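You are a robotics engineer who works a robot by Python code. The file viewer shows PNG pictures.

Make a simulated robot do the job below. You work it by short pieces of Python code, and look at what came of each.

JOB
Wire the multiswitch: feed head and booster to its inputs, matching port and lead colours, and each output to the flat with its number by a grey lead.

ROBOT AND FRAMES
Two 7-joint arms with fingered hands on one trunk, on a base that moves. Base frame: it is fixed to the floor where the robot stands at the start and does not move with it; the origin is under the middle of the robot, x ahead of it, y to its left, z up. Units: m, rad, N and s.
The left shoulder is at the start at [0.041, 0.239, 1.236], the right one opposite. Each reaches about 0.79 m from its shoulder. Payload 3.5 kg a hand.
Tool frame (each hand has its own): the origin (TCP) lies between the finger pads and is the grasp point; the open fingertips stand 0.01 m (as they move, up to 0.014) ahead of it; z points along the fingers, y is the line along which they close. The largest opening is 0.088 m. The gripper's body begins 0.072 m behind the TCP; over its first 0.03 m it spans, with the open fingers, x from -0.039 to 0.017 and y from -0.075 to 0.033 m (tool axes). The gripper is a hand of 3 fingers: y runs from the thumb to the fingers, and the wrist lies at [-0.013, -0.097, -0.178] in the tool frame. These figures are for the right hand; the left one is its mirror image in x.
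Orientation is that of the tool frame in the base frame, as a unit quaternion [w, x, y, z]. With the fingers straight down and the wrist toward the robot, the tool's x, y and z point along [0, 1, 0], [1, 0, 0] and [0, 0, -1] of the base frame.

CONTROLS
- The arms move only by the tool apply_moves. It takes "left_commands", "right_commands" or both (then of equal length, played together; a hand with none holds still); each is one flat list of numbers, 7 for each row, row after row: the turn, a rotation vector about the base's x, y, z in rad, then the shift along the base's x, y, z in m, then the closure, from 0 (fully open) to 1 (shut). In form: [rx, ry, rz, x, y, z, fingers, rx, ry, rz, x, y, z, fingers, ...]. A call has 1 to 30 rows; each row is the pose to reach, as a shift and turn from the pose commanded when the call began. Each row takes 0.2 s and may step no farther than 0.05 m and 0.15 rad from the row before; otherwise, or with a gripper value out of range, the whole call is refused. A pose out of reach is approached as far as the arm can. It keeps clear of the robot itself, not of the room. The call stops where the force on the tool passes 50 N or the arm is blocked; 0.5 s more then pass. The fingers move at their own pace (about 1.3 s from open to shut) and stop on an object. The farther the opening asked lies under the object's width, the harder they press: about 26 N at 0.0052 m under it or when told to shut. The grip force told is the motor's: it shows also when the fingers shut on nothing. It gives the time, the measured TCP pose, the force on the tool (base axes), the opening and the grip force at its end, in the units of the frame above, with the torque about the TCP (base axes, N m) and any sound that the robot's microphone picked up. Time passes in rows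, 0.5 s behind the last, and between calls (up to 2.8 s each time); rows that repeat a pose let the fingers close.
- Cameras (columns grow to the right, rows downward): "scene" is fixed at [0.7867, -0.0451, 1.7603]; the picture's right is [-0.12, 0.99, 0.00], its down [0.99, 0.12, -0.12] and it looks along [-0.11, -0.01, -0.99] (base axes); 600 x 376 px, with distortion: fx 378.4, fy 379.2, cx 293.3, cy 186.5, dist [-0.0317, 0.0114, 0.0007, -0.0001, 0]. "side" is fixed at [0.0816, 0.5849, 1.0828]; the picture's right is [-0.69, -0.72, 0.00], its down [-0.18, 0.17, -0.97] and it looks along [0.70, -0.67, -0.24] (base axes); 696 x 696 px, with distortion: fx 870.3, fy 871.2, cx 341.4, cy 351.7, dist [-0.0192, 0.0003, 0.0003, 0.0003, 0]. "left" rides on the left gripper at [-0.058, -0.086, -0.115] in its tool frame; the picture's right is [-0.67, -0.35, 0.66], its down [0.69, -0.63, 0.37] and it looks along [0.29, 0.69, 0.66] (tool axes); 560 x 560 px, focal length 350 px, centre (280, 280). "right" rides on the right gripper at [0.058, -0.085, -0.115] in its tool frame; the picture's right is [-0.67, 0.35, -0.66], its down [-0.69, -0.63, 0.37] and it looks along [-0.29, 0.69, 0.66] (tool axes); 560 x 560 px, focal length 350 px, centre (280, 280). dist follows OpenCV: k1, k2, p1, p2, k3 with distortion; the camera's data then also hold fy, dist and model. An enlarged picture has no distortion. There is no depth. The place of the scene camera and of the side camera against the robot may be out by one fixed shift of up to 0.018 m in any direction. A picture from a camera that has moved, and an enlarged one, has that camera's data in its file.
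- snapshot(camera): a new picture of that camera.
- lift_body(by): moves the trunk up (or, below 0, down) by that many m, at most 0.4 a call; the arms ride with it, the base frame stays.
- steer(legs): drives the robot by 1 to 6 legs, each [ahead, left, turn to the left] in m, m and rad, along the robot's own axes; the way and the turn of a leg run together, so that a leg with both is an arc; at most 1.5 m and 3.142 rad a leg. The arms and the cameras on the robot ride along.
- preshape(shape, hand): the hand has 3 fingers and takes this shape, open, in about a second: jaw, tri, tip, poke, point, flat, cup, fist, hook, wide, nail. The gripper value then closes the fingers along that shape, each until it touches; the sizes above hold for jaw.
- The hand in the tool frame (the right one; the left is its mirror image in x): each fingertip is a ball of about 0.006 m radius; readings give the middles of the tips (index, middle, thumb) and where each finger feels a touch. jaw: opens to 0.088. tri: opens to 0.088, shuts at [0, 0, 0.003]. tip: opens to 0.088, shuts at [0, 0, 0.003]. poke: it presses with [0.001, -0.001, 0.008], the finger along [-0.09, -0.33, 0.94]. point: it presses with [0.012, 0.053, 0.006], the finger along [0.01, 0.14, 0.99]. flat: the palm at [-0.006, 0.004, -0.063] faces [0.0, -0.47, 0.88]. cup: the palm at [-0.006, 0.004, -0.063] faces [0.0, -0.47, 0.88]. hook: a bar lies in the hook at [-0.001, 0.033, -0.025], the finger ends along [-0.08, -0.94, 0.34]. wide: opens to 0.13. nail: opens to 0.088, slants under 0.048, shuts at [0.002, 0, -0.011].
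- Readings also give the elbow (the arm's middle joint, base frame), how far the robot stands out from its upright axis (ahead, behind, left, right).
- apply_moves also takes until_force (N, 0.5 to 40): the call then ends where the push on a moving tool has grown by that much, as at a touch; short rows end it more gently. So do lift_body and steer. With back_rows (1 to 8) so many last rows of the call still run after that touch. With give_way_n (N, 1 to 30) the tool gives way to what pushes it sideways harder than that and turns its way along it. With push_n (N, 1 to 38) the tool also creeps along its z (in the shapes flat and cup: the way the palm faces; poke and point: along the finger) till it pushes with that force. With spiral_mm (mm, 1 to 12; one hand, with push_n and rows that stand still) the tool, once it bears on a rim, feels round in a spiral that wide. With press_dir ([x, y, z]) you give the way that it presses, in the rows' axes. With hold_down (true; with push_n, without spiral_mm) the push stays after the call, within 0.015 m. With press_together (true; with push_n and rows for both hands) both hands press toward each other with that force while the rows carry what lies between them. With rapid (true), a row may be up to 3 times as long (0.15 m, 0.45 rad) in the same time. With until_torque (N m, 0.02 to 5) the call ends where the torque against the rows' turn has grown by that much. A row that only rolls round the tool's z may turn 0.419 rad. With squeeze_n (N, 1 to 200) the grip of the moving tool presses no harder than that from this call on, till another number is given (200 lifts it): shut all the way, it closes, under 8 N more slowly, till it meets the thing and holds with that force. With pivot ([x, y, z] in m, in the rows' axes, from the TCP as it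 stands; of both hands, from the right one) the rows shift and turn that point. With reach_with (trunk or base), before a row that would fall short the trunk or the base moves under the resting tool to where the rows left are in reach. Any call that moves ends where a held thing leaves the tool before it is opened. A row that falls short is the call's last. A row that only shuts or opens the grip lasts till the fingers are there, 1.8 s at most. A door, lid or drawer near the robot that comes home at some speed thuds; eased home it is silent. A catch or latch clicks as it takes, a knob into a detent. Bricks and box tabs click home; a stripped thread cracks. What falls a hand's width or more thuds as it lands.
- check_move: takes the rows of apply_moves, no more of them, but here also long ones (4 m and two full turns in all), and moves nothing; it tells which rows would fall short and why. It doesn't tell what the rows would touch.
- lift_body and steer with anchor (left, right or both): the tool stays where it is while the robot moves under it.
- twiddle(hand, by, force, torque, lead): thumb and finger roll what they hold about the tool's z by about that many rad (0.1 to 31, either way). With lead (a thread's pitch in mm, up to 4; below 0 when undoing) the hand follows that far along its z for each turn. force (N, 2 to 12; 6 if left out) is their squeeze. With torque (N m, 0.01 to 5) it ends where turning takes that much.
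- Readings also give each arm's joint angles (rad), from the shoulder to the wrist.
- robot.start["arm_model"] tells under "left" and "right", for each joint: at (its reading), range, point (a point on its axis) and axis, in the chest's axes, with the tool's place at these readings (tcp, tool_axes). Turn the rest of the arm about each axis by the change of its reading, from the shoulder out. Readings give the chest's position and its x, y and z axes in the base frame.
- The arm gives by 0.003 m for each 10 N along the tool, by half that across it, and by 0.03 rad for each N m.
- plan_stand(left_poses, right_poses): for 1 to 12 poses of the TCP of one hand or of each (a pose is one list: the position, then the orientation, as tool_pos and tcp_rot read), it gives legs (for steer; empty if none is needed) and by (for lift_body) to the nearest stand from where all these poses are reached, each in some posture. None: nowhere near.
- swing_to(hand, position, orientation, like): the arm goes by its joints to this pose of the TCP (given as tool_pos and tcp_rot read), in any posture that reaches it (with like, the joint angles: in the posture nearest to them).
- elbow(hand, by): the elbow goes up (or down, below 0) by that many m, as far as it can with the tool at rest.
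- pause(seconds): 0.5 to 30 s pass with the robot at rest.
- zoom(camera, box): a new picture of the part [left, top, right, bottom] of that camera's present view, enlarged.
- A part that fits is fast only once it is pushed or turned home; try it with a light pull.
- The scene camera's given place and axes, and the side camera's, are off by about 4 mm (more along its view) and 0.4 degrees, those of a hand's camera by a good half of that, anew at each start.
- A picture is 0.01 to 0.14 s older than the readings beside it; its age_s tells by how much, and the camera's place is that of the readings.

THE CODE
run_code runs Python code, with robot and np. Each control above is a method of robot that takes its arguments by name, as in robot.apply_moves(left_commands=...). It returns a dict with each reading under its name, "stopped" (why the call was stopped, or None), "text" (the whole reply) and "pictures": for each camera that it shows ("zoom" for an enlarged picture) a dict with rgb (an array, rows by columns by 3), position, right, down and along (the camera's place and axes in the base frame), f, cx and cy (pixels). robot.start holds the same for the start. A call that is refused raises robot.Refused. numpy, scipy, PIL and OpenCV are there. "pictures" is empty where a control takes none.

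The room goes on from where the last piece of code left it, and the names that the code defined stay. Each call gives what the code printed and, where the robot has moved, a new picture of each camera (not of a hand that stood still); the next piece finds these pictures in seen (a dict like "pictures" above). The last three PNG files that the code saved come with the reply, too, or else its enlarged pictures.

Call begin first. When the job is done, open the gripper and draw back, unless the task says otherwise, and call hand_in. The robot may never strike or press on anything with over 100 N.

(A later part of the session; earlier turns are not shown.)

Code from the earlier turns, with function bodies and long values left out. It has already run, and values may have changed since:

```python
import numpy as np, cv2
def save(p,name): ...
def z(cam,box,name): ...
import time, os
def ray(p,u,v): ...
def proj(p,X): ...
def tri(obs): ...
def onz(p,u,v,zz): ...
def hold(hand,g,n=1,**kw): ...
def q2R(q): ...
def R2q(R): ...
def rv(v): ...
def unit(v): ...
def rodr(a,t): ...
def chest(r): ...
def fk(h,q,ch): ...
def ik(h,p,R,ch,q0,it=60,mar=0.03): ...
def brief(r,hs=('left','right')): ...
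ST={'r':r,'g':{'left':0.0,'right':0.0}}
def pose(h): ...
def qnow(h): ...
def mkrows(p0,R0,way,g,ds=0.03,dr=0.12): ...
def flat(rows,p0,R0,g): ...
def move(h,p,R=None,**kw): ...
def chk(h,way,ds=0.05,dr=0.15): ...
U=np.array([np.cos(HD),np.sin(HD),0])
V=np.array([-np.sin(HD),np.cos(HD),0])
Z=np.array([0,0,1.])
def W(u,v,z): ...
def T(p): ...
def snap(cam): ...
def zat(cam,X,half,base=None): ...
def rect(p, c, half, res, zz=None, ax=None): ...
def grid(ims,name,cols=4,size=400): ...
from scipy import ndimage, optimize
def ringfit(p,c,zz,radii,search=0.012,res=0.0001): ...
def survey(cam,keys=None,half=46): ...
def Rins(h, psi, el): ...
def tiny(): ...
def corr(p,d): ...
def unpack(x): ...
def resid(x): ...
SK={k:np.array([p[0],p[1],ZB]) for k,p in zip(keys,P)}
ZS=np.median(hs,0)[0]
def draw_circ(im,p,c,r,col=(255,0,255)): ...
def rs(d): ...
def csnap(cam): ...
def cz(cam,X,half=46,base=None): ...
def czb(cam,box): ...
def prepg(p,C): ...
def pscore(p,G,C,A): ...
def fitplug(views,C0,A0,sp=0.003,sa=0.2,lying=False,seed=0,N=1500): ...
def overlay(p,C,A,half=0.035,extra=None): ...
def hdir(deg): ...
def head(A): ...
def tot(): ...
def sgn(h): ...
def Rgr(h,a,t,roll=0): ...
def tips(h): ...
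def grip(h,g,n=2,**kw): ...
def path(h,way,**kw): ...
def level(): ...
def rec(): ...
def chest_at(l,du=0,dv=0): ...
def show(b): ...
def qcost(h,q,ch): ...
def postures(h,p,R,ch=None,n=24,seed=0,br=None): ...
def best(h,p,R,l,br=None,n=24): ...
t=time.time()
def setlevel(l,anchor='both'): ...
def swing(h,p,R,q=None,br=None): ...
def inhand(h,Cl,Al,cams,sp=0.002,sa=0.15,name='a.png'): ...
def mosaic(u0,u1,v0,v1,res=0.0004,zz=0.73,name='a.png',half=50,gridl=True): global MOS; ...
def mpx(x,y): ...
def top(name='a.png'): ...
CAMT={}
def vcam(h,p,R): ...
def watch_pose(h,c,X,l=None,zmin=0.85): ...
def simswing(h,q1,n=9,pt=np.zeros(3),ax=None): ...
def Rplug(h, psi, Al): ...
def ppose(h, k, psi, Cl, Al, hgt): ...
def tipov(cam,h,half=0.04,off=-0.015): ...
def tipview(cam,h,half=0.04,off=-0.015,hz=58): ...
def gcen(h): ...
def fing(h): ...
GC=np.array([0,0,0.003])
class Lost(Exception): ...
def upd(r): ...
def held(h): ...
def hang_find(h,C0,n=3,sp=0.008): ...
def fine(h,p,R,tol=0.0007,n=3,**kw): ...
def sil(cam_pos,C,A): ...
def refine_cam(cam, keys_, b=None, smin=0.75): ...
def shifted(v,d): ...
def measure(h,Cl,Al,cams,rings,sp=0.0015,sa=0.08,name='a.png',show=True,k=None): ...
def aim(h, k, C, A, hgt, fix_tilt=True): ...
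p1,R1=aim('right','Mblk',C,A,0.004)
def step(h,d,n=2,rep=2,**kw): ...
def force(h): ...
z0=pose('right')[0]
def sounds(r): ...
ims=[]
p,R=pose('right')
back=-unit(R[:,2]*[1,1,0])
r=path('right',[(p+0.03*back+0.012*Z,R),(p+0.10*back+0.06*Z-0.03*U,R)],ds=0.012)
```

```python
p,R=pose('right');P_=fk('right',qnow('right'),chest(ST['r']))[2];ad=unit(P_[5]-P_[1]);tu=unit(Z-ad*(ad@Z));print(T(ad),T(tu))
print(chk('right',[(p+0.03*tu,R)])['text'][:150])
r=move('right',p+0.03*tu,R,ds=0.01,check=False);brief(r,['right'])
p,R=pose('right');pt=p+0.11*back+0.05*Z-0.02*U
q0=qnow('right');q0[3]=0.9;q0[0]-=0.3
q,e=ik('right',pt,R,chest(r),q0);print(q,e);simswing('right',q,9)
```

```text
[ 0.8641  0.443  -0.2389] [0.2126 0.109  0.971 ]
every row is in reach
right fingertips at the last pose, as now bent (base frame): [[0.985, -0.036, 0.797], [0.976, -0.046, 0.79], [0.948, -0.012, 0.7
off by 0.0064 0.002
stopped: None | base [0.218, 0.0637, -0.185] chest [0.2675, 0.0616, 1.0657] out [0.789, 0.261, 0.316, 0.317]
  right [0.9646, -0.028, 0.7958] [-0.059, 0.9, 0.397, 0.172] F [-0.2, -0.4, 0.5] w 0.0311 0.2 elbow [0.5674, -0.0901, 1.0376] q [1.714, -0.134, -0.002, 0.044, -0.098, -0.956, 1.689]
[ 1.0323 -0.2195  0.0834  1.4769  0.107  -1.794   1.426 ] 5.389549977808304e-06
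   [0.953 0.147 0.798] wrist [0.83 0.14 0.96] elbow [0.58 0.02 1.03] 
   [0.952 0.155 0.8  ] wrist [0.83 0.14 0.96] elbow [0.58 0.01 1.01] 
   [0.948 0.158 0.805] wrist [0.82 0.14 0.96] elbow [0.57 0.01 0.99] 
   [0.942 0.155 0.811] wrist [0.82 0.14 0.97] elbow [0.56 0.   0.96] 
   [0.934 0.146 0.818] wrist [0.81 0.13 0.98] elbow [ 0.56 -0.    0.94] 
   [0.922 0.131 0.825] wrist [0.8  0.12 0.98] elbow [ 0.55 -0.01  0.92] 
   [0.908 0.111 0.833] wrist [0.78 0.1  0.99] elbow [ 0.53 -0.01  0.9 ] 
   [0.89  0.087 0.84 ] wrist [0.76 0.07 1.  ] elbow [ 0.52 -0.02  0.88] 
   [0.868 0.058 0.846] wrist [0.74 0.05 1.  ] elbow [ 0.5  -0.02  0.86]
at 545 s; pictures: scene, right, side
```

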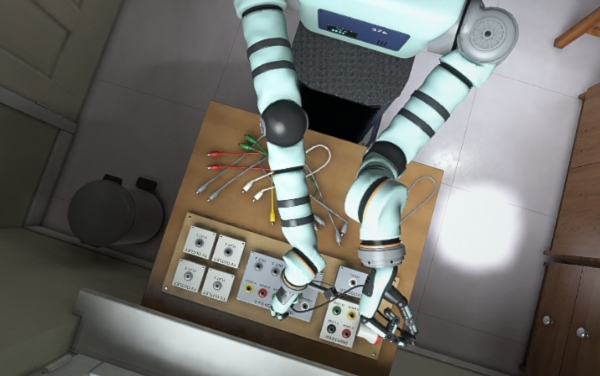

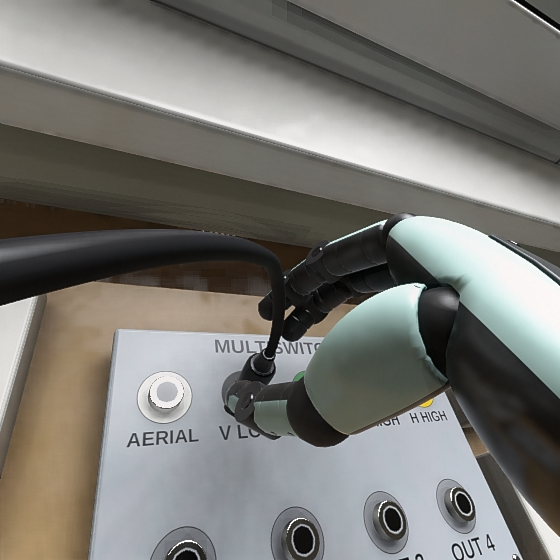

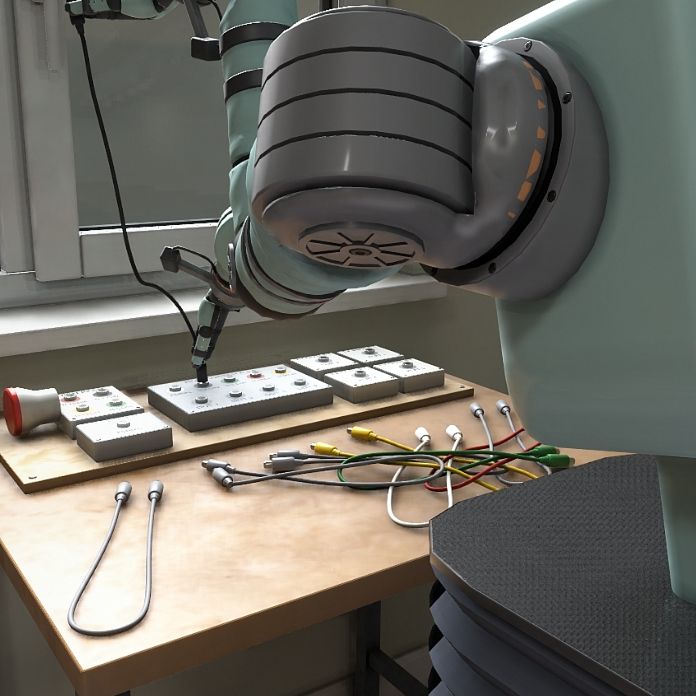

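```python
p,R=pose('right')
r=move('right',p+0.022*tu,R,ds=0.01,check=False)
p,R=pose('right');pt=p+0.12*back+0.06*Z-0.03*U
q,e=ik('right',pt,R,chest(r),np.array([1.35,0.35,-0.6,1.3,0.8,-1.4,1.9]));print(q,e);simswing('right',q,7)
r=swing('right',pt,R,q=q);brief(r)
def seated(k,cams=('side','right'),name='a.png'):
    Cs=np.r_[SK[k][:2],ZS+0.012];vw=[cz(c,Cs,58 if c!='scene' else 50) for c in cams];vw=[v for v in vw if v is not None]
    C,A,s=fitplug(vw,Cs,-Z,sp=0.0015,sa=0.05);print(k,'offset from seated (mm)',np.round(T(C-Cs)*1000,1),T(A),s)
    grid([overlay(v,Cs,-Z,0.03) for v in vw],name,len(vw),500)
seated('Mblk')
```

```text
[ 1.2055  0.405  -0.5875  1.5801  0.9411 -2.033   2.1744] 2.2120733126366037e-05
   [0.957 0.148 0.821] wrist [0.83 0.14 0.98] elbow [0.58 0.02 1.04] 
   [0.985 0.109 0.858] wrist [0.85 0.1  1.01] elbow [ 0.59 -0.01  1.02] 
   [0.993 0.079 0.887] wrist [0.85 0.08 1.03] elbow [ 0.6  -0.04  1.  ] 
   [0.983 0.061 0.905] wrist [0.84 0.06 1.05] elbow [ 0.6  -0.07  0.98] 
   [0.956 0.053 0.909] wrist [0.82 0.05 1.06] elbow [ 0.59 -0.1   0.96] 
   [0.913 0.051 0.9  ] wrist [0.78 0.04 1.05] elbow [ 0.58 -0.14  0.94] 
   [0.857 0.051 0.878] wrist [0.73 0.04 1.04] elbow [ 0.57 -0.17  0.92] 
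stopped: None | base [0.218, 0.0637, -0.187] chest [0.2684, 0.0613, 1.0671] out [0.692, 0.261, 0.316, 0.337]
  left [0.9096, 0.1377, 1.1918] [-0.287, 0.679, 0.31, 0.601] F [-0.7, 0.7, -0.3] w 0.0078 12.3 elbow [0.6075, 0.1288, 0.9725] q [1.475, -0.094, 0.175, 1.646, -0.281, -1.682, -0.768]
  right [0.8525, -0.1046, 0.8777] [-0.058, 0.9, 0.396, 0.172] F [-0.3, 0.4, -0.3] w 0.0309 0.0 elbow [0.5279, -0.2573, 0.9104] q [1.185, 0.361, -0.531, 1.587, 0.908, -2.073, 2.145]
Mblk offset from seated (mm) [ 2.3  0.2 -0.1] [-0.0189 -0.0495 -0.9986] [0.54, 0.54]
at 549 s; pictures: scene, right, side, a.png
```

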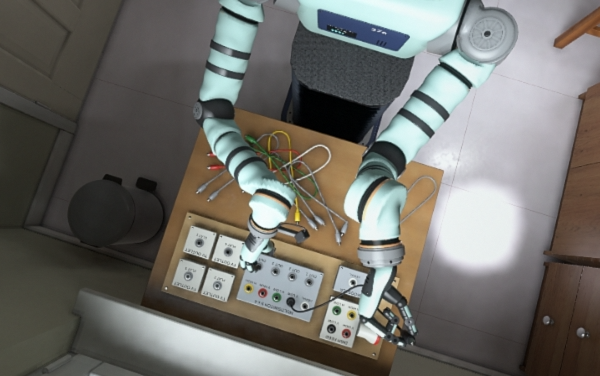

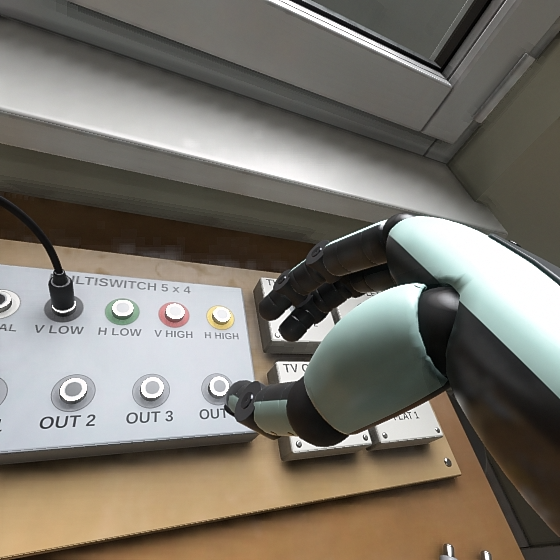

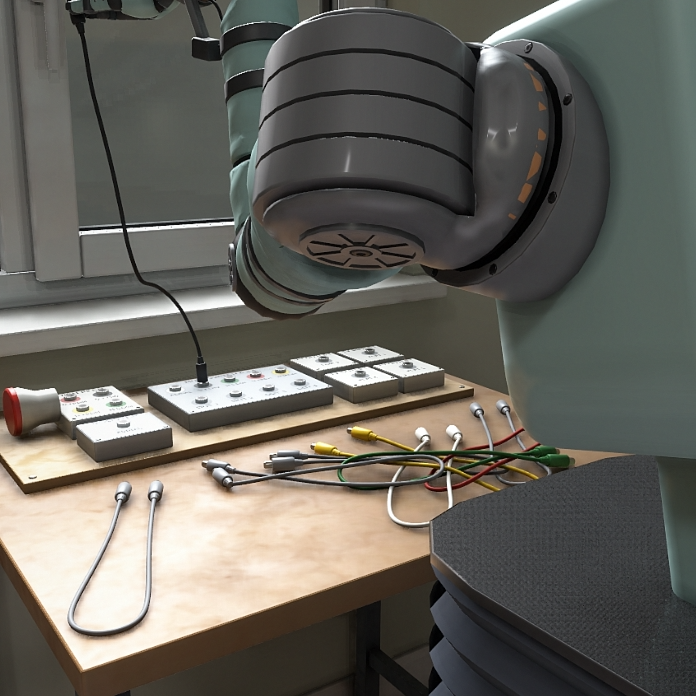

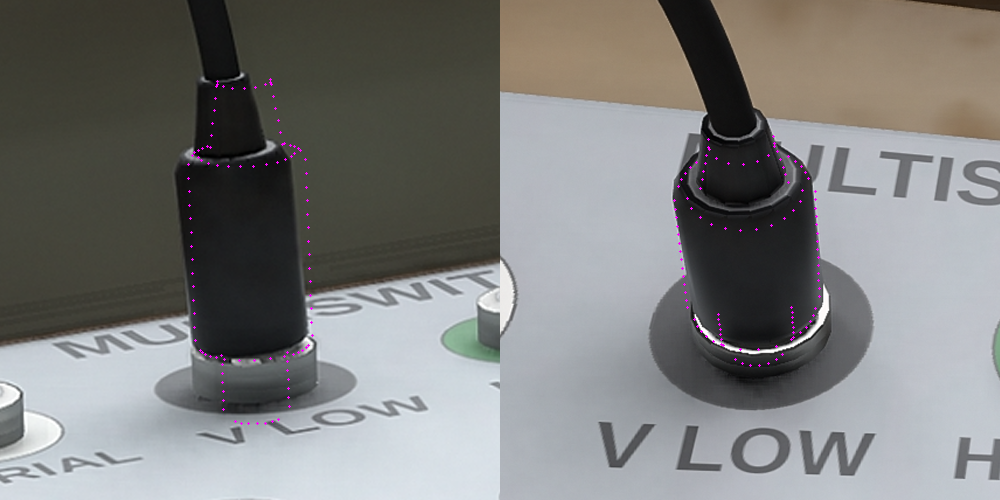

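```python
r=upd(robot.elbow(hand='left',by=0.12));brief(r,['left']);held('left')
ZBD=0.7335
Rt=Rgr('left',hdir(70),np.radians(40));pt=W(0.85,0.372,ZBD+0.007)-Rt@GC
p,R=pose('left');print(T(R.T))
print(show(postures('left',pt,Rt,br=-1)[0]))
way=[(W(0.86,0.36,0.98),Rgr('left',hdir(65),np.radians(55))),(pt+0.06*Z,Rt)]
print(chk('left',way)['text'])
r=path('left',way,ds=0.015,dr=0.06);held('left');brief(r,['left']);fing('left')
p,R=pose('left')
grid([overlay(cz(c,p,58),p+R@GC,R@unit([0.8,0,0.6]),0.035,tips('left')) for c in('left','side','scene')],'a.png',3,500)
```

```text
stopped: None | base [0.218, 0.0637, -0.185] chest [0.2676, 0.0604, 1.0668] out [0.691, 0.261, 0.391, 0.34]
  left [0.9096, 0.1388, 1.1905] [-0.287, 0.678, 0.31, 0.601] F [-0.1, 1.8, -0.4] w 0.0063 11.6 elbow [0.6661, 0.3116, 1.087] q [1.688, 0.724, -0.737, 1.66, 0.815, -2.157, 0.304]
[[ 0.0698  0.0895  0.9935]
 [ 0.869  -0.4945 -0.0166]
 [ 0.4898  0.8646 -0.1123]]
0.01 q=[ 0.94  0.75 -0.79  1.59  0.57 -1.51  0.8 ] elbow=[0.51 0.5  0.9 ]
every row is in reach
left fingertips at the last pose, as now bent (base frame): [[0.912, 0.207, 0.8], [0.888, 0.19, 0.845], [0.895, 0.216, 0.8]]
stopped: None | base [0.218, 0.0637, -0.185] chest [0.2678, 0.0609, 1.067] out [0.692, 0.261, 0.471, 0.339]
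  left [0.9025, 0.2118, 0.8025] [-0.172, 0.815, 0.468, 0.297] F [0.5, 0.0, -0.3] w 0.008 11.5 elbow [0.5973, 0.3998, 0.9092] q [0.962, 0.766, -0.663, 1.696, 0.7, -1.696, 0.757]
  t 556.6 w 0.008 f 11.5 tips [[-0.0019, 0.0099, 0.0023], [-0.0019, -0.0095, 0.0023]] touch [[-0.0024, 0.0085, 0.0033], None, [-0.0016, -0.0059, 0.0028]] F [0.5, 0.0, -0.3]
at 557 s; pictures: scene, left, side, a.png
```

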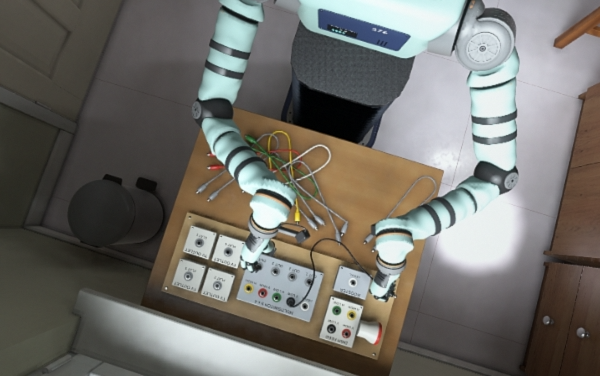

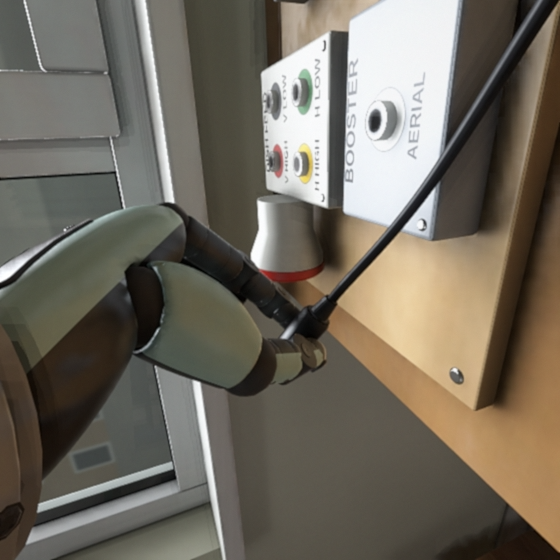

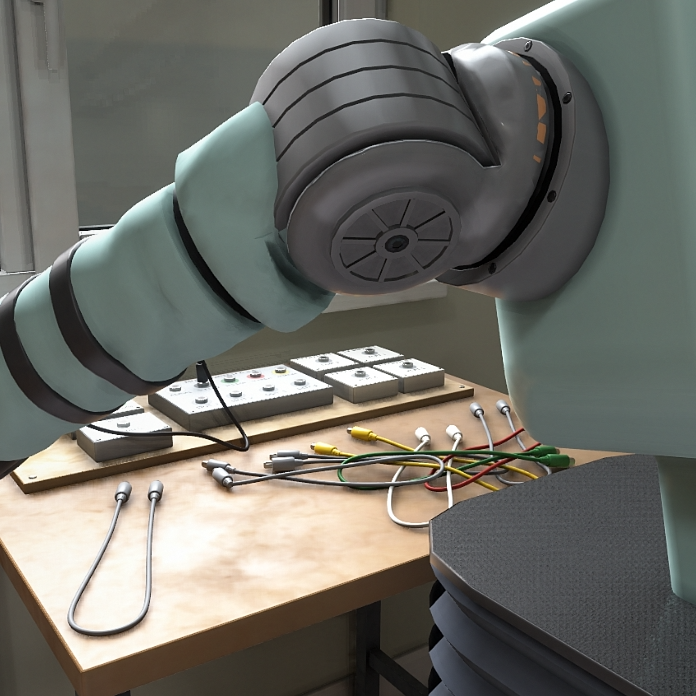

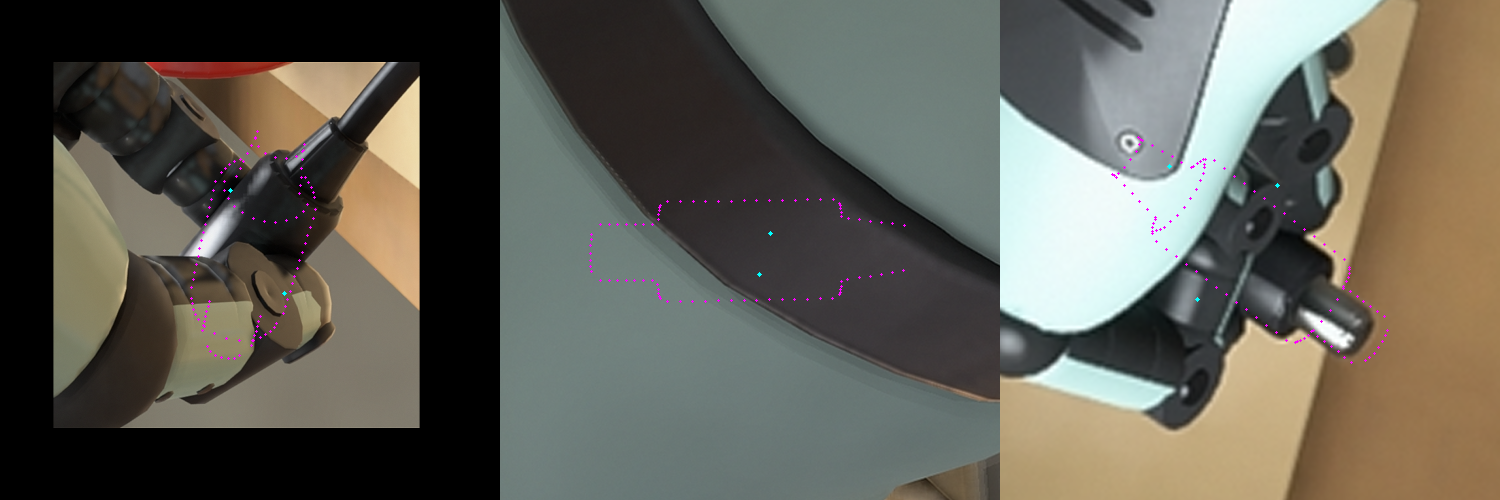

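```python
r=move('left',pt+0.022*Z,Rt,ds=0.012);held('left')
r=move('left',pt-0.003*Z,Rt,ds=0.002,until_force=3.0);fing('left');print(T(tips('left')));held('left')
p,R=pose('left')
ims=[overlay(cz(c,p,58),p+R@GC,R@unit([0.766,0,0.643]),0.035,tips('left')) for c in('left','scene')]
r=move('left',p+0.03*Z,R,ds=0.008);fing('left');p,R=pose('left')
ims+=[overlay(cz(c,p,58),p+R@GC,R@unit([0.766,0,0.643]),0.035,tips('left')) for c in('left',)]
grid(ims,'a.png',3,500)
```

```text
STOPPED stopped in row 13 (left hand): the force on the tool changed by as much as was asked; the commanded pose now lies on the row's line, as far along as the tool got
  t 562.5 w 0.0087 f 15.4 tips [[0.0, 0.0097, 0.0032], [0.0001, -0.0099, 0.0019]] touch [[-0.0002, 0.0086, 0.0028], None, [-0.0006, -0.0057, 0.0023]] F [0.1, 0.8, 0.8]
[[0.8575 0.3692 0.7392]
 [0.8375 0.3463 0.7841]
 [0.8388 0.3751 0.7403]]
  t 564.0 w 0.0088 f 12.3 tips [[-0.0019, 0.0093, 0.0041], [-0.0015, -0.0104, 0.0023]] touch [[-0.0025, 0.0072, 0.0032], None, [-0.0011, -0.0063, 0.0016]] F [-0.1, 0.2, -1.1]
at 564 s; pictures: scene, left, side, a.png
```

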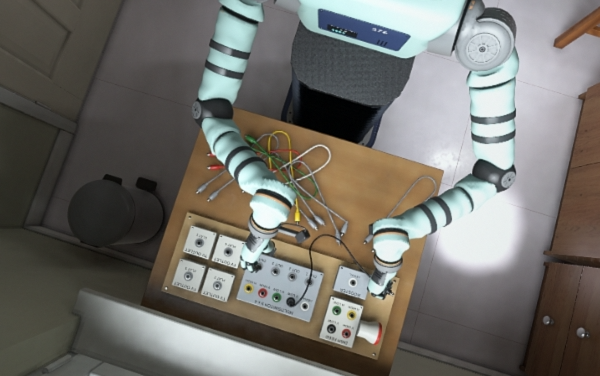

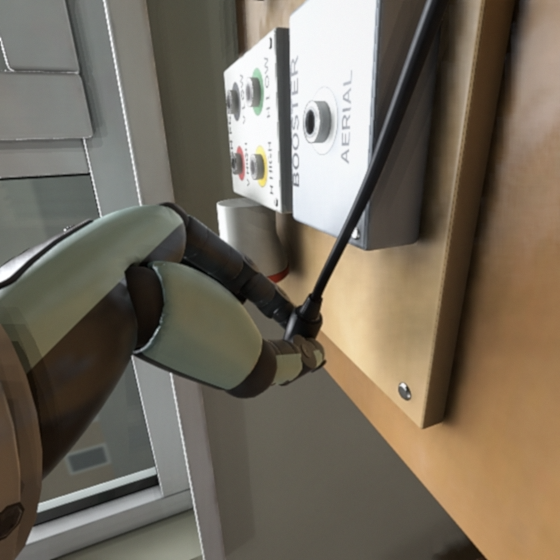

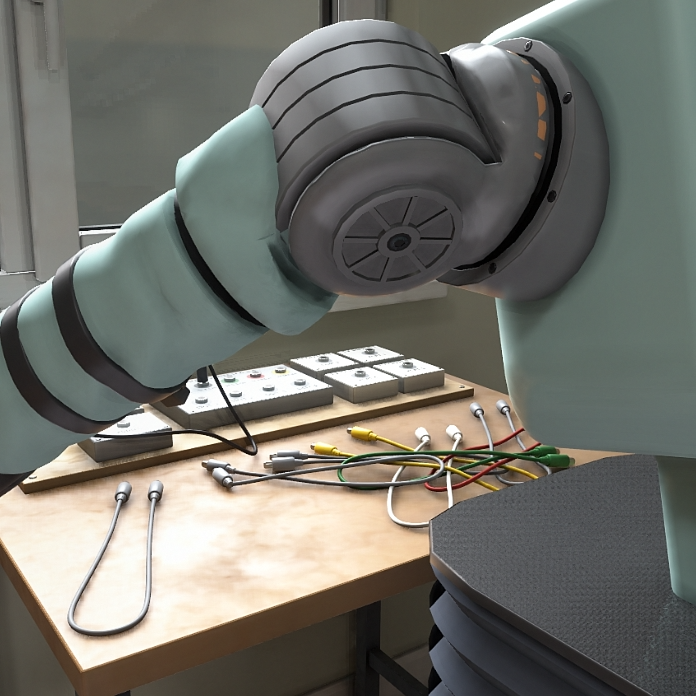

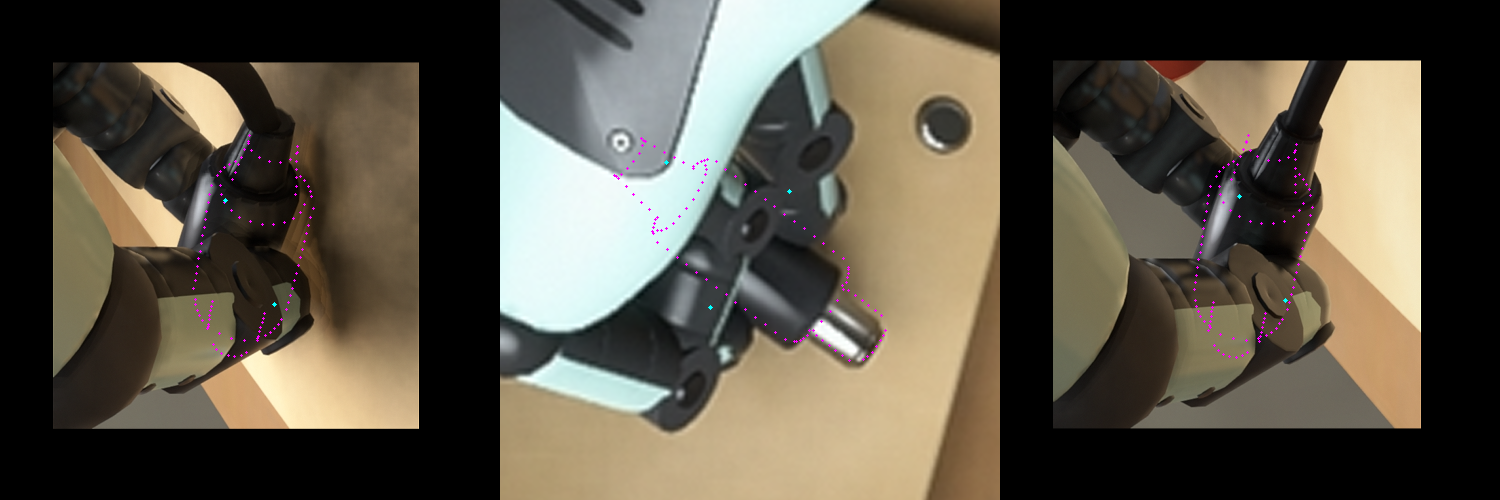

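```python
sc=csnap('scene')
for px in [(400,278),(378,359),(187,212),(161,290)]: print(T(onz(sc,*px,ZBD-0.001)))
Rt=Rgr('left',hdir(88),np.radians(40));pt=W(0.86,0.419,ZBD+0.0025)-Rt@GC
r=path('left',[(pt+0.03*Z,Rt),(pt+0.012*Z,Rt)],ds=0.012,dr=0.06);held('left');print(fine('left',pt+0.012*Z,Rt))
def own(h,t=40,half=0.03):
    p,R=pose(h);t=np.radians(t);return overlay(cz(h,p,58),p+R@GC,R@np.array([sgn(h)*np.cos(t),0,np.sin(t)]),half,tips(h))
ims=[own('left')]
r=move('left',pt,Rt,ds=0.002,until_force=3.0);fing('left');print(T(tips('left')));held('left')
ims.append(own('left'));p,R=pose('left')
ims.append(overlay(cz('scene',p,50),p+R@GC,R@unit([0.766,0,0.643]),0.035,tips('left')))
r=move('left',p+0.03*Z,R,ds=0.008);fing('left');ims.append(own('left'))
grid(ims,'a.png',4,450)
```

```text
[0.8119 0.4078 0.7325]
[1.0291 0.4087 0.7325]
[ 0.8144 -0.1926  0.7325]
[ 1.0309 -0.1916  0.7325]
[-0.0017 -0.0008  0.0015]
STOPPED stopped in row 6 (left hand): the force on the tool changed by as much as was asked; the commanded pose now lies on the row's line, as far along as the tool got
  t 570.0 w 0.0075 f 17.3 tips [[-0.0018, 0.0102, 0.0027], [0.0017, -0.0102, 0.002]] touch [[-0.0003, 0.0065, 0.0033], None, [0.0002, -0.0065, 0.0018]] F [0.5, 0.5, -0.8]
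[[0.8688 0.4163 0.7386]
 [0.8562 0.3902 0.7842]
 [0.8485 0.4193 0.7414]]
  t 571.5 w 0.0095 f 11.6 tips [[0.0004, 0.0105, 0.0028], [-0.0032, -0.0106, 0.0015]] touch [[-0.0017, 0.0073, 0.0027], None, [-0.002, -0.0062, 0.0016]] F [0.4, -0.4, -0.6]
at 571 s; pictures: scene, left, side, a.png
```

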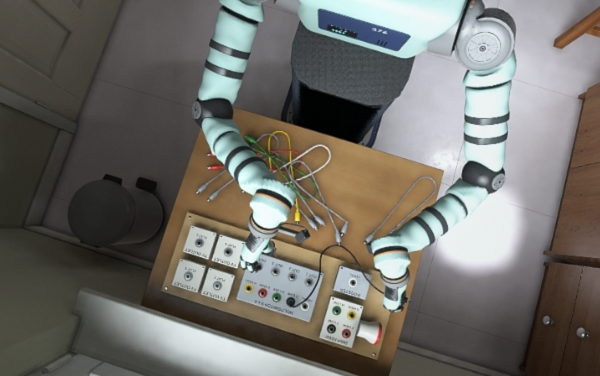

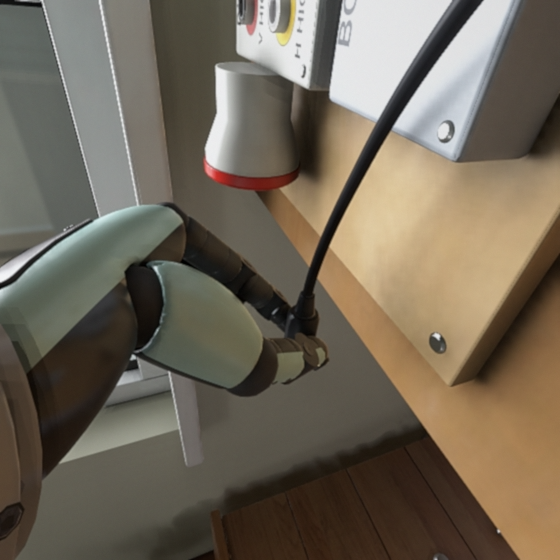

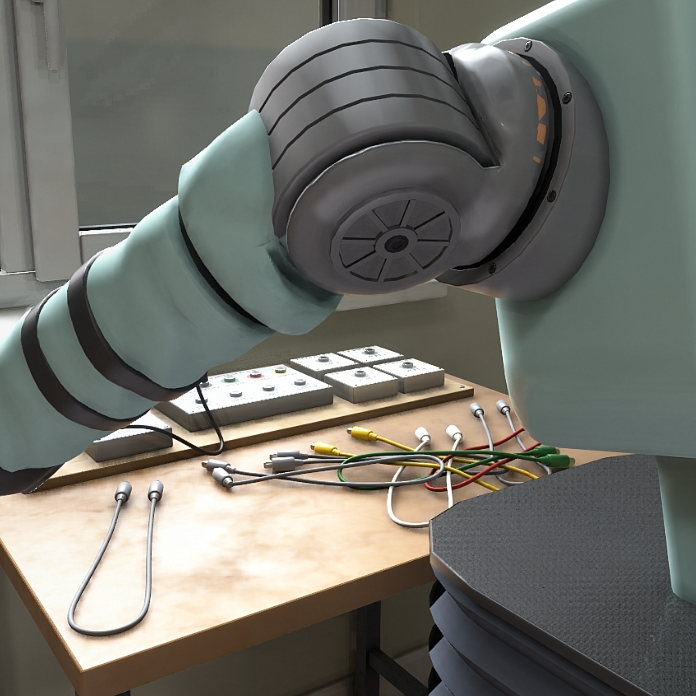

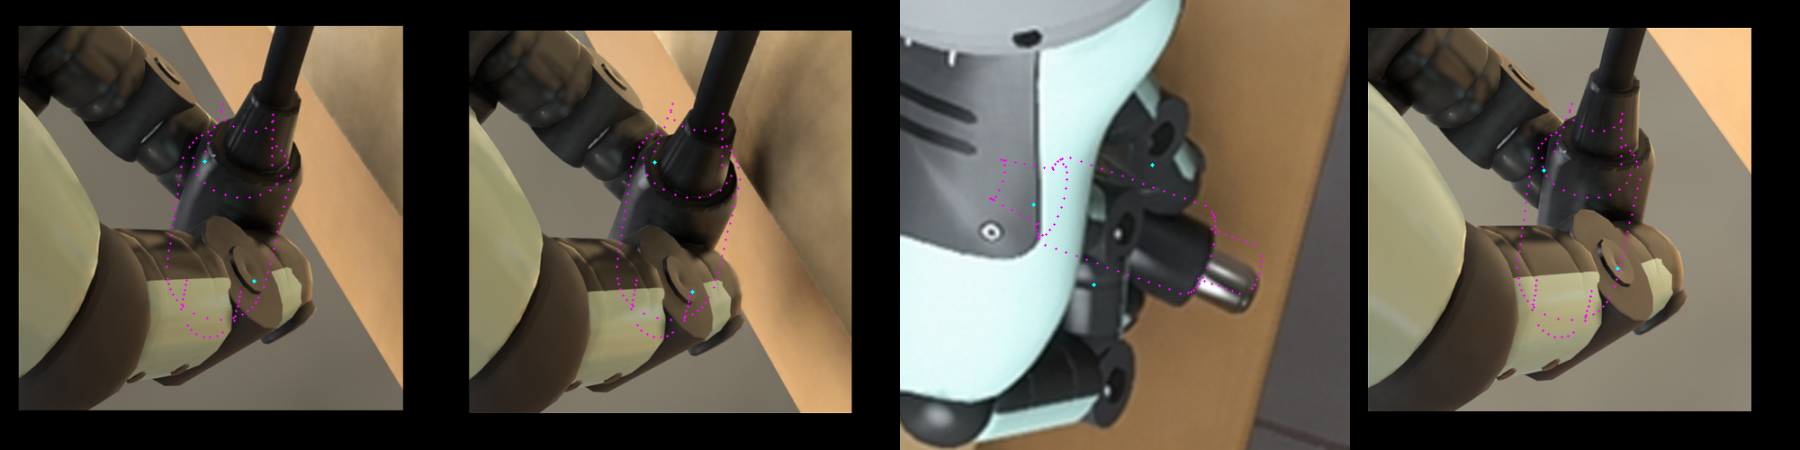

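```python
w=watch_pose('right',W(0.82,0.02,0.91),SK['Dblk']+0.02*Z,zmin=0.83);print(w[0],T(w[1]),w[3:]);simswing('right',w[3],4)
r=swing('right',w[1],w[2],q=w[3]);brief(r,['right'])
t=np.radians(35);ClL=np.array([-0.001,0,0.002]);AlL=np.array([np.cos(t),0,np.sin(t)])
p1,R1=ppose('left','Dblk',-0.8,ClL,AlL,0.02)
p,R=pose('left')
way=[(p+0.05*Z,R),(W(0.94,0.31,0.85),R1),(p1+0.02*Z,R1),(p1,R1)]
r=path('left',way,ds=0.015,dr=0.07);held('left');brief(r,['left']);fing('left')
ClL,AlL,C,A=measure('left',ClL,AlL,['left','right','scene'],['Dgrn','Dyel','Dred','Mwht','Dblk'],sp=0.002,sa=0.2,k='Dblk')
```

```text
Traceback (most recent call last):
  File "code67", line 2, in <module>
    w=watch_pose('right',W(0.82,0.02,0.91),SK['Dblk']+0.02*Z,zmin=0.83);print(w[0],T(w[1]),w[3:]);simswing('right',w[3],4)
  File "code35", line 22, in watch_pose
    res.sort(key=lambda x:x[0]);return res[0]
                                       ~~~^^^
IndexError: list index out of range
at 571 s; pictures: none, as the robot has not moved
```

```python
def watch(h,X,azs,elevs=(18,24,30),dists=(0.30,0.36),zmin=0.83,umax=0.97,ch=None,n=14):
    # azs: headings (deg) of the line of sight
    out=[];ch=ch or chest(ST['r']);q0=qnow(h)
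    for ia,az in enumerate(azs):
      for ev in elevs:
        for ds in dists:
            e=np.radians(ev);c=X-ds*(np.cos(e)*hdir(az)-np.sin(e)*Z)
            for psi in np.radians(az)-sgn(h)*np.arange(-0.3,1.0,0.15):
                for el in np.arange(0.0,1.0,0.14):
                    R=Rins(h,psi,el);p=c-R@CAMT[h][0];v=vcam(h,p,R)
                    if (X-c)@v['along']<0.05 or p[2]<zmin or T(p)[0]>umax: continue
                    uv=proj(v,X)[0];x=uv[0] if h=='right' else 560-uv[0]
                    if not(70<uv[1]<430 and 70<x<(400 if uv[1]<140 else 170)): continue
                    out.append((np.hypot(x-150,uv[1]-200)/500+ev/60+ds+0.1*ia,p,R,(az,ev,ds,round(psi,2),round(el,2))))
    out.sort(key=lambda x:x[0]);res=[]
    for cst,p,R,info in out[:n*3:3]:
        for cq,q,e in postures(h,p,R,ch,n=8)[:4]: res.append((cst+cq+0.02*np.sum((q-q0)**2),p,R,q,info))
    res.sort(key=lambda x:x[0]);return res[0]
w=watch('right',SK['Dblk']+0.02*Z,[55,45]);print(w[0],T(w[1]),w[3:]);simswing('right',w[3],4)
r=swing('right',w[1],w[2],q=w[3]);brief(r,['right'])
t=np.radians(35);ClL=np.array([-0.001,0,0.002]);AlL=np.array([np.cos(t),0,np.sin(t)])
p1,R1=ppose('left','Dblk',-0.8,ClL,AlL,0.02)
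p,R=pose('left')
way=[(p+0.05*Z,R),(W(0.94,0.31,0.85),R1),(p1+0.02*Z,R1),(p1,R1)]
r=path('left',way,ds=0.015,dr=0.07);held('left');brief(r,['left']);fing('left')
ClL,AlL,C,A=measure('left',ClL,AlL,['left','right','scene'],['Dgrn','Dyel','Dred','Mwht','Dblk'],sp=0.002,sa=0.2,k='Dblk')
```

```text
0.9874483343625482 [0.8831 0.0455 0.831 ] (array([ 1.1844,  0.5644, -0.5639,  1.1658,  1.5565, -1.1556,  0.7059]), (55, 30, 0.36, np.float64(1.86), np.float64(0.98)))
   [0.855 0.051 0.882] wrist [0.73 0.04 1.04] elbow [ 0.57 -0.16  0.91] 
   [0.851 0.061 0.84 ] wrist [0.77 0.01 1.02] elbow [ 0.57 -0.18  0.92] 
   [0.857 0.062 0.825] wrist [ 0.8  -0.04  0.99] elbow [ 0.57 -0.2   0.93] 
   [0.883 0.045 0.831] wrist [ 0.82 -0.09  0.97] elbow [ 0.57 -0.22  0.93] 
stopped: None | base [0.218, 0.0637, -0.185] chest [0.2681, 0.0603, 1.0668] out [0.737, 0.261, 0.449, 0.401]
  right [0.8759, -0.1133, 0.8305] [-0.216, 0.639, 0.713, 0.193] F [-0.9, -0.3, 0.4] w 0.0309 0.0 elbow [0.5135, -0.3115, 0.9326] q [1.18, 0.56, -0.541, 1.18, 1.548, -1.182, 0.716]
stopped: None | base [0.218, 0.0637, -0.185] chest [0.2677, 0.0605, 1.0676] out [0.8, 0.261, 0.338, 0.401]
  left [1.0169, 0.0859, 0.8004] [0.409, 0.416, 0.782, -0.218] F [-0.4, 0.6, -0.3] w 0.0091 11.9 elbow [0.5882, 0.2779, 0.8602] q [0.977, 0.283, -0.145, 1.117, 0.283, -0.834, 1.74]
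  t 582.1 w 0.0091 f 11.9 tips [[-0.0001, 0.01, 0.0026], [-0.0001, -0.0105, 0.0019]] touch [[-0.0007, 0.0077, 0.0029], None, [-0.0006, -0.0057, 0.0027]] F [-0.4, 0.6, -0.3]
  left shift [ 0.0018 -0.0004  0.0002] ['Dgrn', 'Dyel']
  right shift [-0.0004  0.0003 -0.0001] ['Dgrn', 'Dyel', 'Dred', 'Mwht', 'Dblk']
  Cl [-0.0002  0.      0.0008] Al [0.8475 0.1193 0.5172] tilt 31.4 axis [ 0.0442  0.1246 -0.9912] [0.22, 0.31, 0.46]
  tip - socket (mm) [ 1.5  3.5 18.9]
at 582 s; pictures: scene, right, left, side, a.png
```

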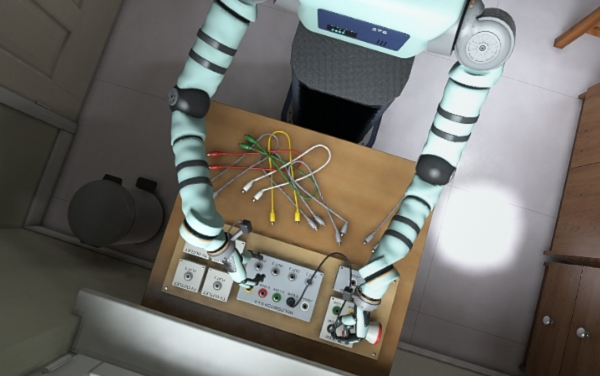

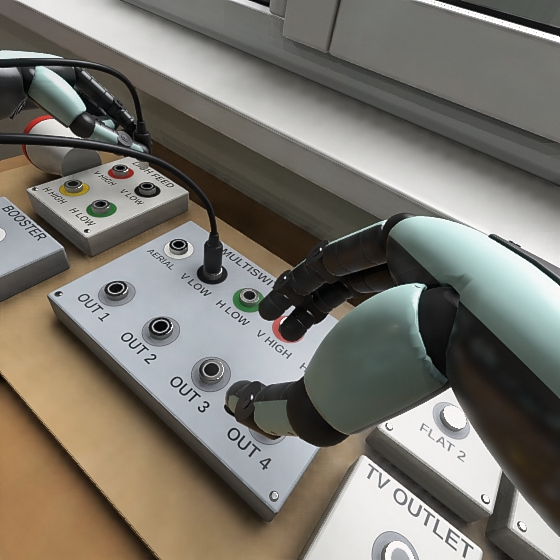

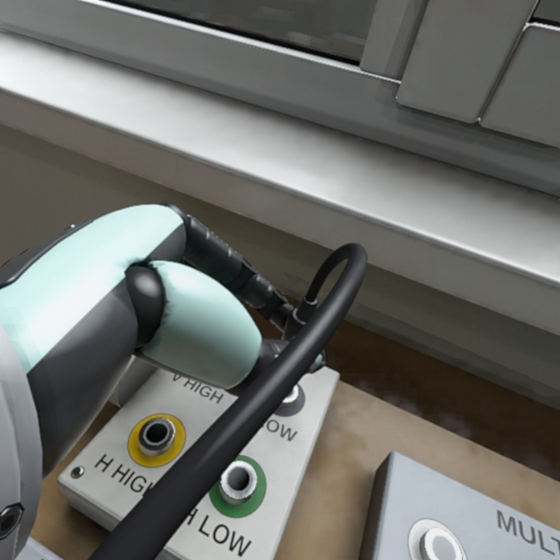

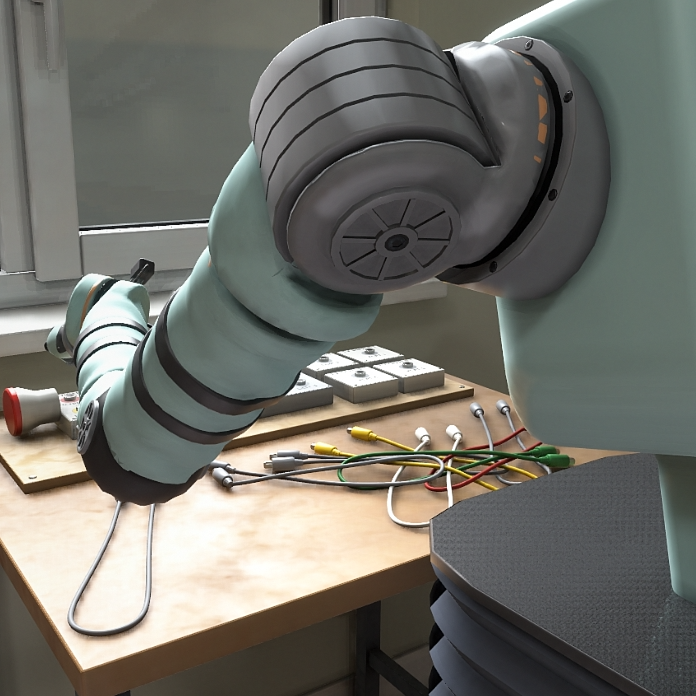

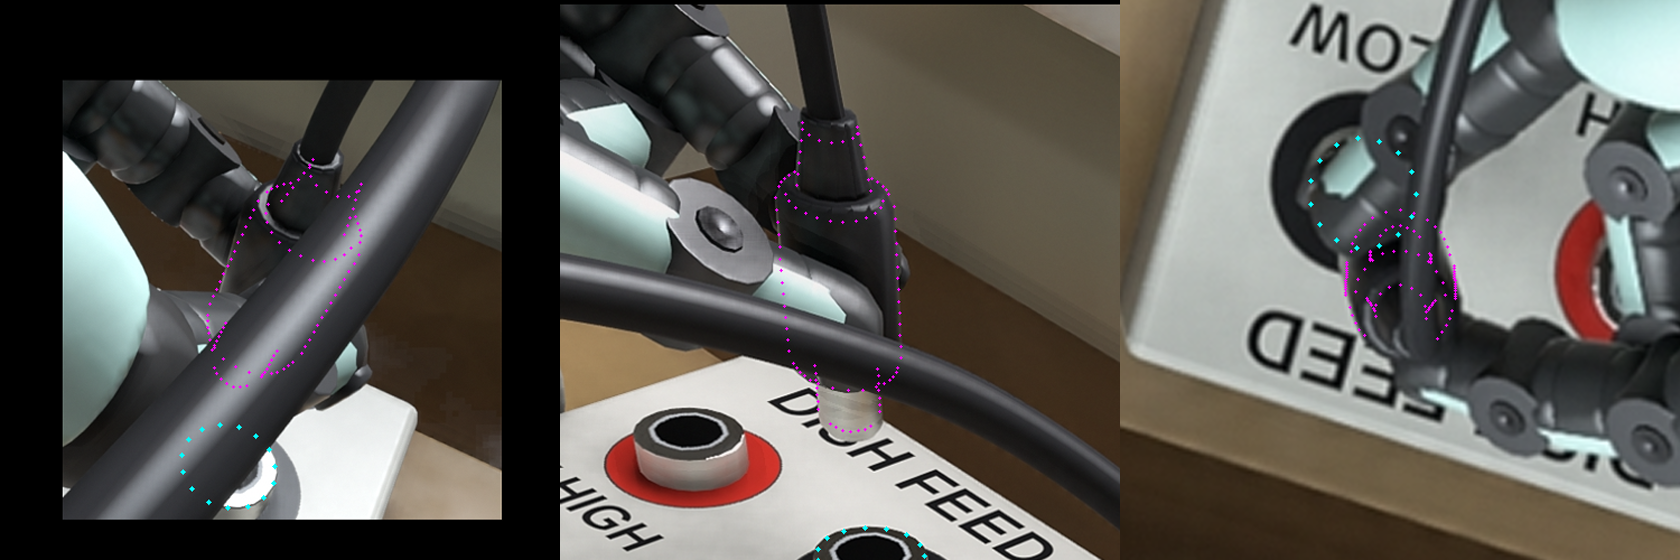

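```python
def fitplug(views,C0,A0,sp=0.003,sa=0.2,lying=False,seed=0,N=1500,extra=None):
    rng=np.random.default_rng(seed);views=[v for v in views if v is not None]
    G=[prepg(p,C0) for p in views];A0=unit(A0)
    e1=unit(np.cross(Z,A0)) if abs(A0[2])<0.9 else unit(np.cross(U,A0));e2=np.cross(A0,e1)
    sd0=np.array([sp,sp,0.0004 if lying else sp,sa,0.02 if lying else sa])
    def dec(x):
        A=A0+x[:,3:4]*e1+x[:,4:5]*e2;return C0+x[:,:3],A/np.linalg.norm(A,axis=1,keepdims=True)
    def ev(x,l):
        C,A=dec(x);s=sum(pscore(p,g[l],C,A) for p,g in zip(views,G))/len(views)-0.003*((x/sd0)**2).sum(1)
        return s if extra is None else s-extra(C,A)
    x=rng.normal(size=(N*4,5))*sd0;s=ev(x,0)
    M=N//4;i=np.argsort(-s)[:M];x=x[i];s=s[i]
    # differential evolution keeps several basins alive
    for it in range(44):
        l=0 if it<14 else 1
        if it==14: s=ev(x,1)
        if it in(24,34):
            i=np.argsort(-s)[:len(x)//2];x=x[i];s=s[i]
        n=len(x);o=np.argsort(-s);pb=x[o[rng.integers(max(3,n//10),size=n)]]
        F=rng.uniform(0.2,0.8,size=(n,1))
        y=x+F*(pb-x)+F*(x[rng.integers(n,size=n)]-x[rng.integers(n,size=n)])
        sy=ev(y,l);m=sy>s;x[m]=y[m];s[m]=sy[m]
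    C,A=dec(x[np.argmax(s)][None])
    return C[0],A[0],[round(float(pscore(p,g[1],C,A)[0]),2) for p,g in zip(views,G)]
t0=time.time()
ClL,AlL,C,A=measure('left',ClL,np.array([0.82,0,0.57]),['left','right','scene'],['Dgrn','Dyel'],sp=0.002,sa=0.2,k='Dblk');print(time.time()-t0)
```

```text
left shift [ 0.0017 -0.0005  0.0004] ['Dyel']
  right shift [-0.0003  0.0003 -0.0001] ['Dgrn', 'Dyel']
  Cl [-0.0001  0.0002  0.0009] Al [0.8427 0.1275 0.5231] tilt 31.8 axis [ 0.0554  0.1249 -0.9906] [0.21, 0.31, 0.47]
  tip - socket (mm) [ 1.8  3.5 18.9]
11.163548231124878
at 582 s; pictures: a.png
```

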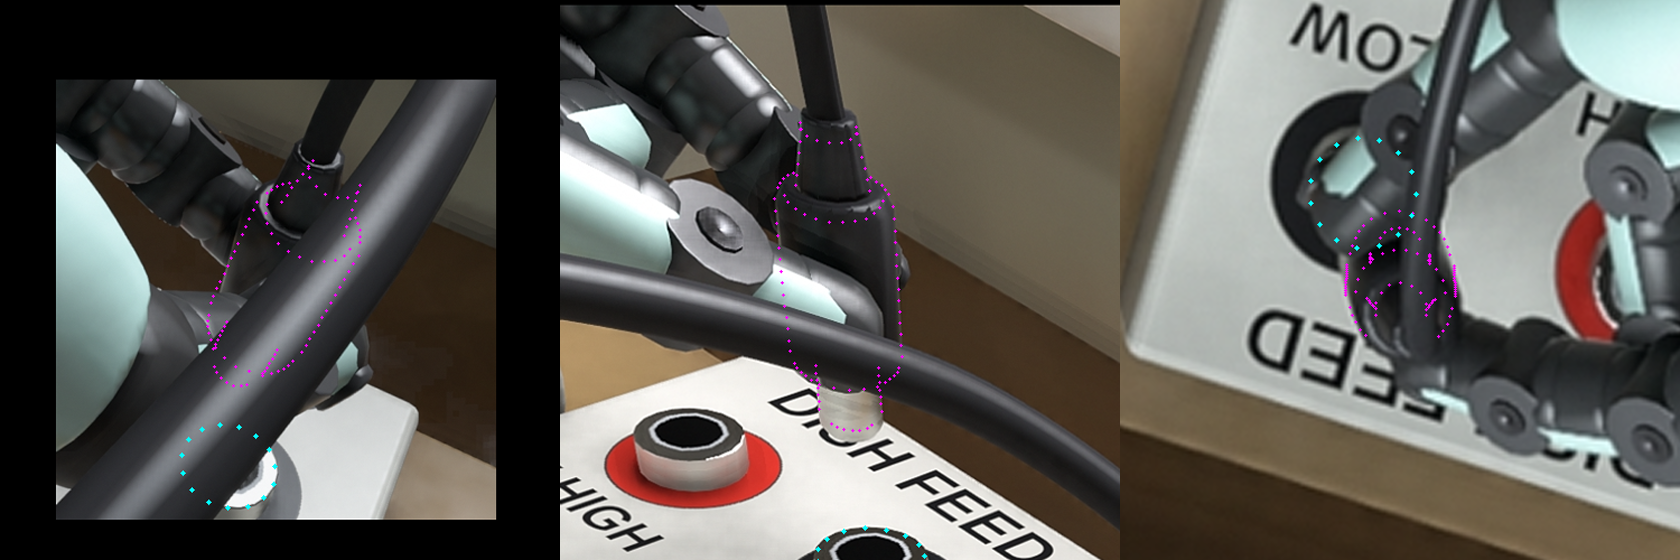

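```python
LASTM={}
def measure(h,Cl,Al,cams,rings,sp=0.0015,sa=0.08,name='a.png',k=None,look=(),half=0.032):
    p,R=pose(h);vw=[];C0=p+R@Cl
    for c in list(cams)+list(look):
        b=csnap(c);d=np.zeros(3)
        if c in('left','right') and rings:
            d,used=refine_cam(c,rings,b);print(' ',c,'shift',np.round(T(d)*1000,1),used)
            if c==h: p=p+d
        v=cz(c,C0-0.004*Z,{'scene':50,'side':58,h:64}.get(c,46),b)
        vw.append(shifted(v,d) if v is not None else None)
    f=np.array(ST['r'][h+'_fingertips']);ym=(f[0,1]+f[2,1])/2
    ex=lambda C,A:0.003*((((C-p)@R[:,1]-ym)/0.0012)**2)
    C,A,s=fitplug(vw[:len(cams)],p+R@Cl,R@Al,sp=sp,sa=sa,N=2000,extra=ex)
    LASTM.update(h=h,p=p,R=R,vw=[v for v in vw if v is not None],k=k,half=half)
    return report(C,A,s,name)
def report(C,A,s,name='a.png'):
    M=LASTM;p,R,k=M['p'],M['R'],M['k']
    Cl,Al=R.T@(C-p),R.T@A;tip=C+0.021*A;ST['Cl'],ST['Al']=Cl,Al;M['C']=C;M['A']=A
    print('  Cl',Cl,'Al',Al,'tilt',round(np.degrees(np.arctan2(Al[2],abs(Al[0]))),1),'axis',T(A),s)
    if k: print('  tip - socket (mm)',np.round(T(tip-np.r_[SK[k][:2],ZS])*1000,1))
    th=np.linspace(0,2*np.pi,16)[:-1];ex=np.r_[SK[k][:2],ZS]+0.0071*np.stack([np.cos(th),np.sin(th),0*th],1) if k else None
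    grid([overlay(v,C,A,M['half'],ex) for v in M['vw']],name,len(M['vw']),500)
    return Cl,Al,C,A
def manual(clicks,name='a.png'):
    # clicks: (x,y,s) in the last overlay strip (500 px tiles); s = place on the axis (tip +0.021, rear face -0.012, tail -0.021)
    M=LASTM;C0,A0=M['C'],M['A'];rays=[]
    for x,y,s in clicks:
        v=M['vw'][int(x//500)];u0,v0=proj(v,C0)[0];k=250/(M['half']*v['f']/((C0-v['position'])@v['along']))
        rays.append(ray(v,u0+(x%500-250)/k,v0+(y-250)/k)+(s,))
    e1=unit(np.cross(U,A0));e2=np.cross(A0,e1)
    def dec(x): return C0+x[:3],unit(A0+x[3]*e1+x[4]*e2)
    def res(x):
        C,A=dec(x);return np.r_[np.concatenate([np.cross(C+s*A-o,d) for o,d,s in rays])/0.0003,x[:3]/0.004,x[3:]/0.3]
    so=optimize.least_squares(res,np.zeros(5),x_scale=[0.001]*3+[0.05]*2);C,A=dec(so.x)
    return report(C,A,np.round(np.linalg.norm(so.fun[:-5].reshape(-1,3),axis=1)*0.3,2),name)
ClL,AlL,C,A=measure('left',np.array([-0.001,0,0.002]),np.array([0.82,0,0.57]),['left','right'],['Dgrn','Dyel'],sp=0.002,sa=0.2,k='Dblk',look=['scene'])
```

```text
left shift [ 1.7 -0.5  0.4] ['Dyel']
  right shift [-0.3  0.3 -0.1] ['Dgrn', 'Dyel']
  Cl [ 0.     -0.0001  0.0007] Al [0.8576 0.1369 0.4958] tilt 30.0 axis [ 0.0404  0.1535 -0.9873] [0.24, 0.29]
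  tip - socket (mm) [ 1.1  4.1 19. ]
at 582 s; pictures: a.png
```

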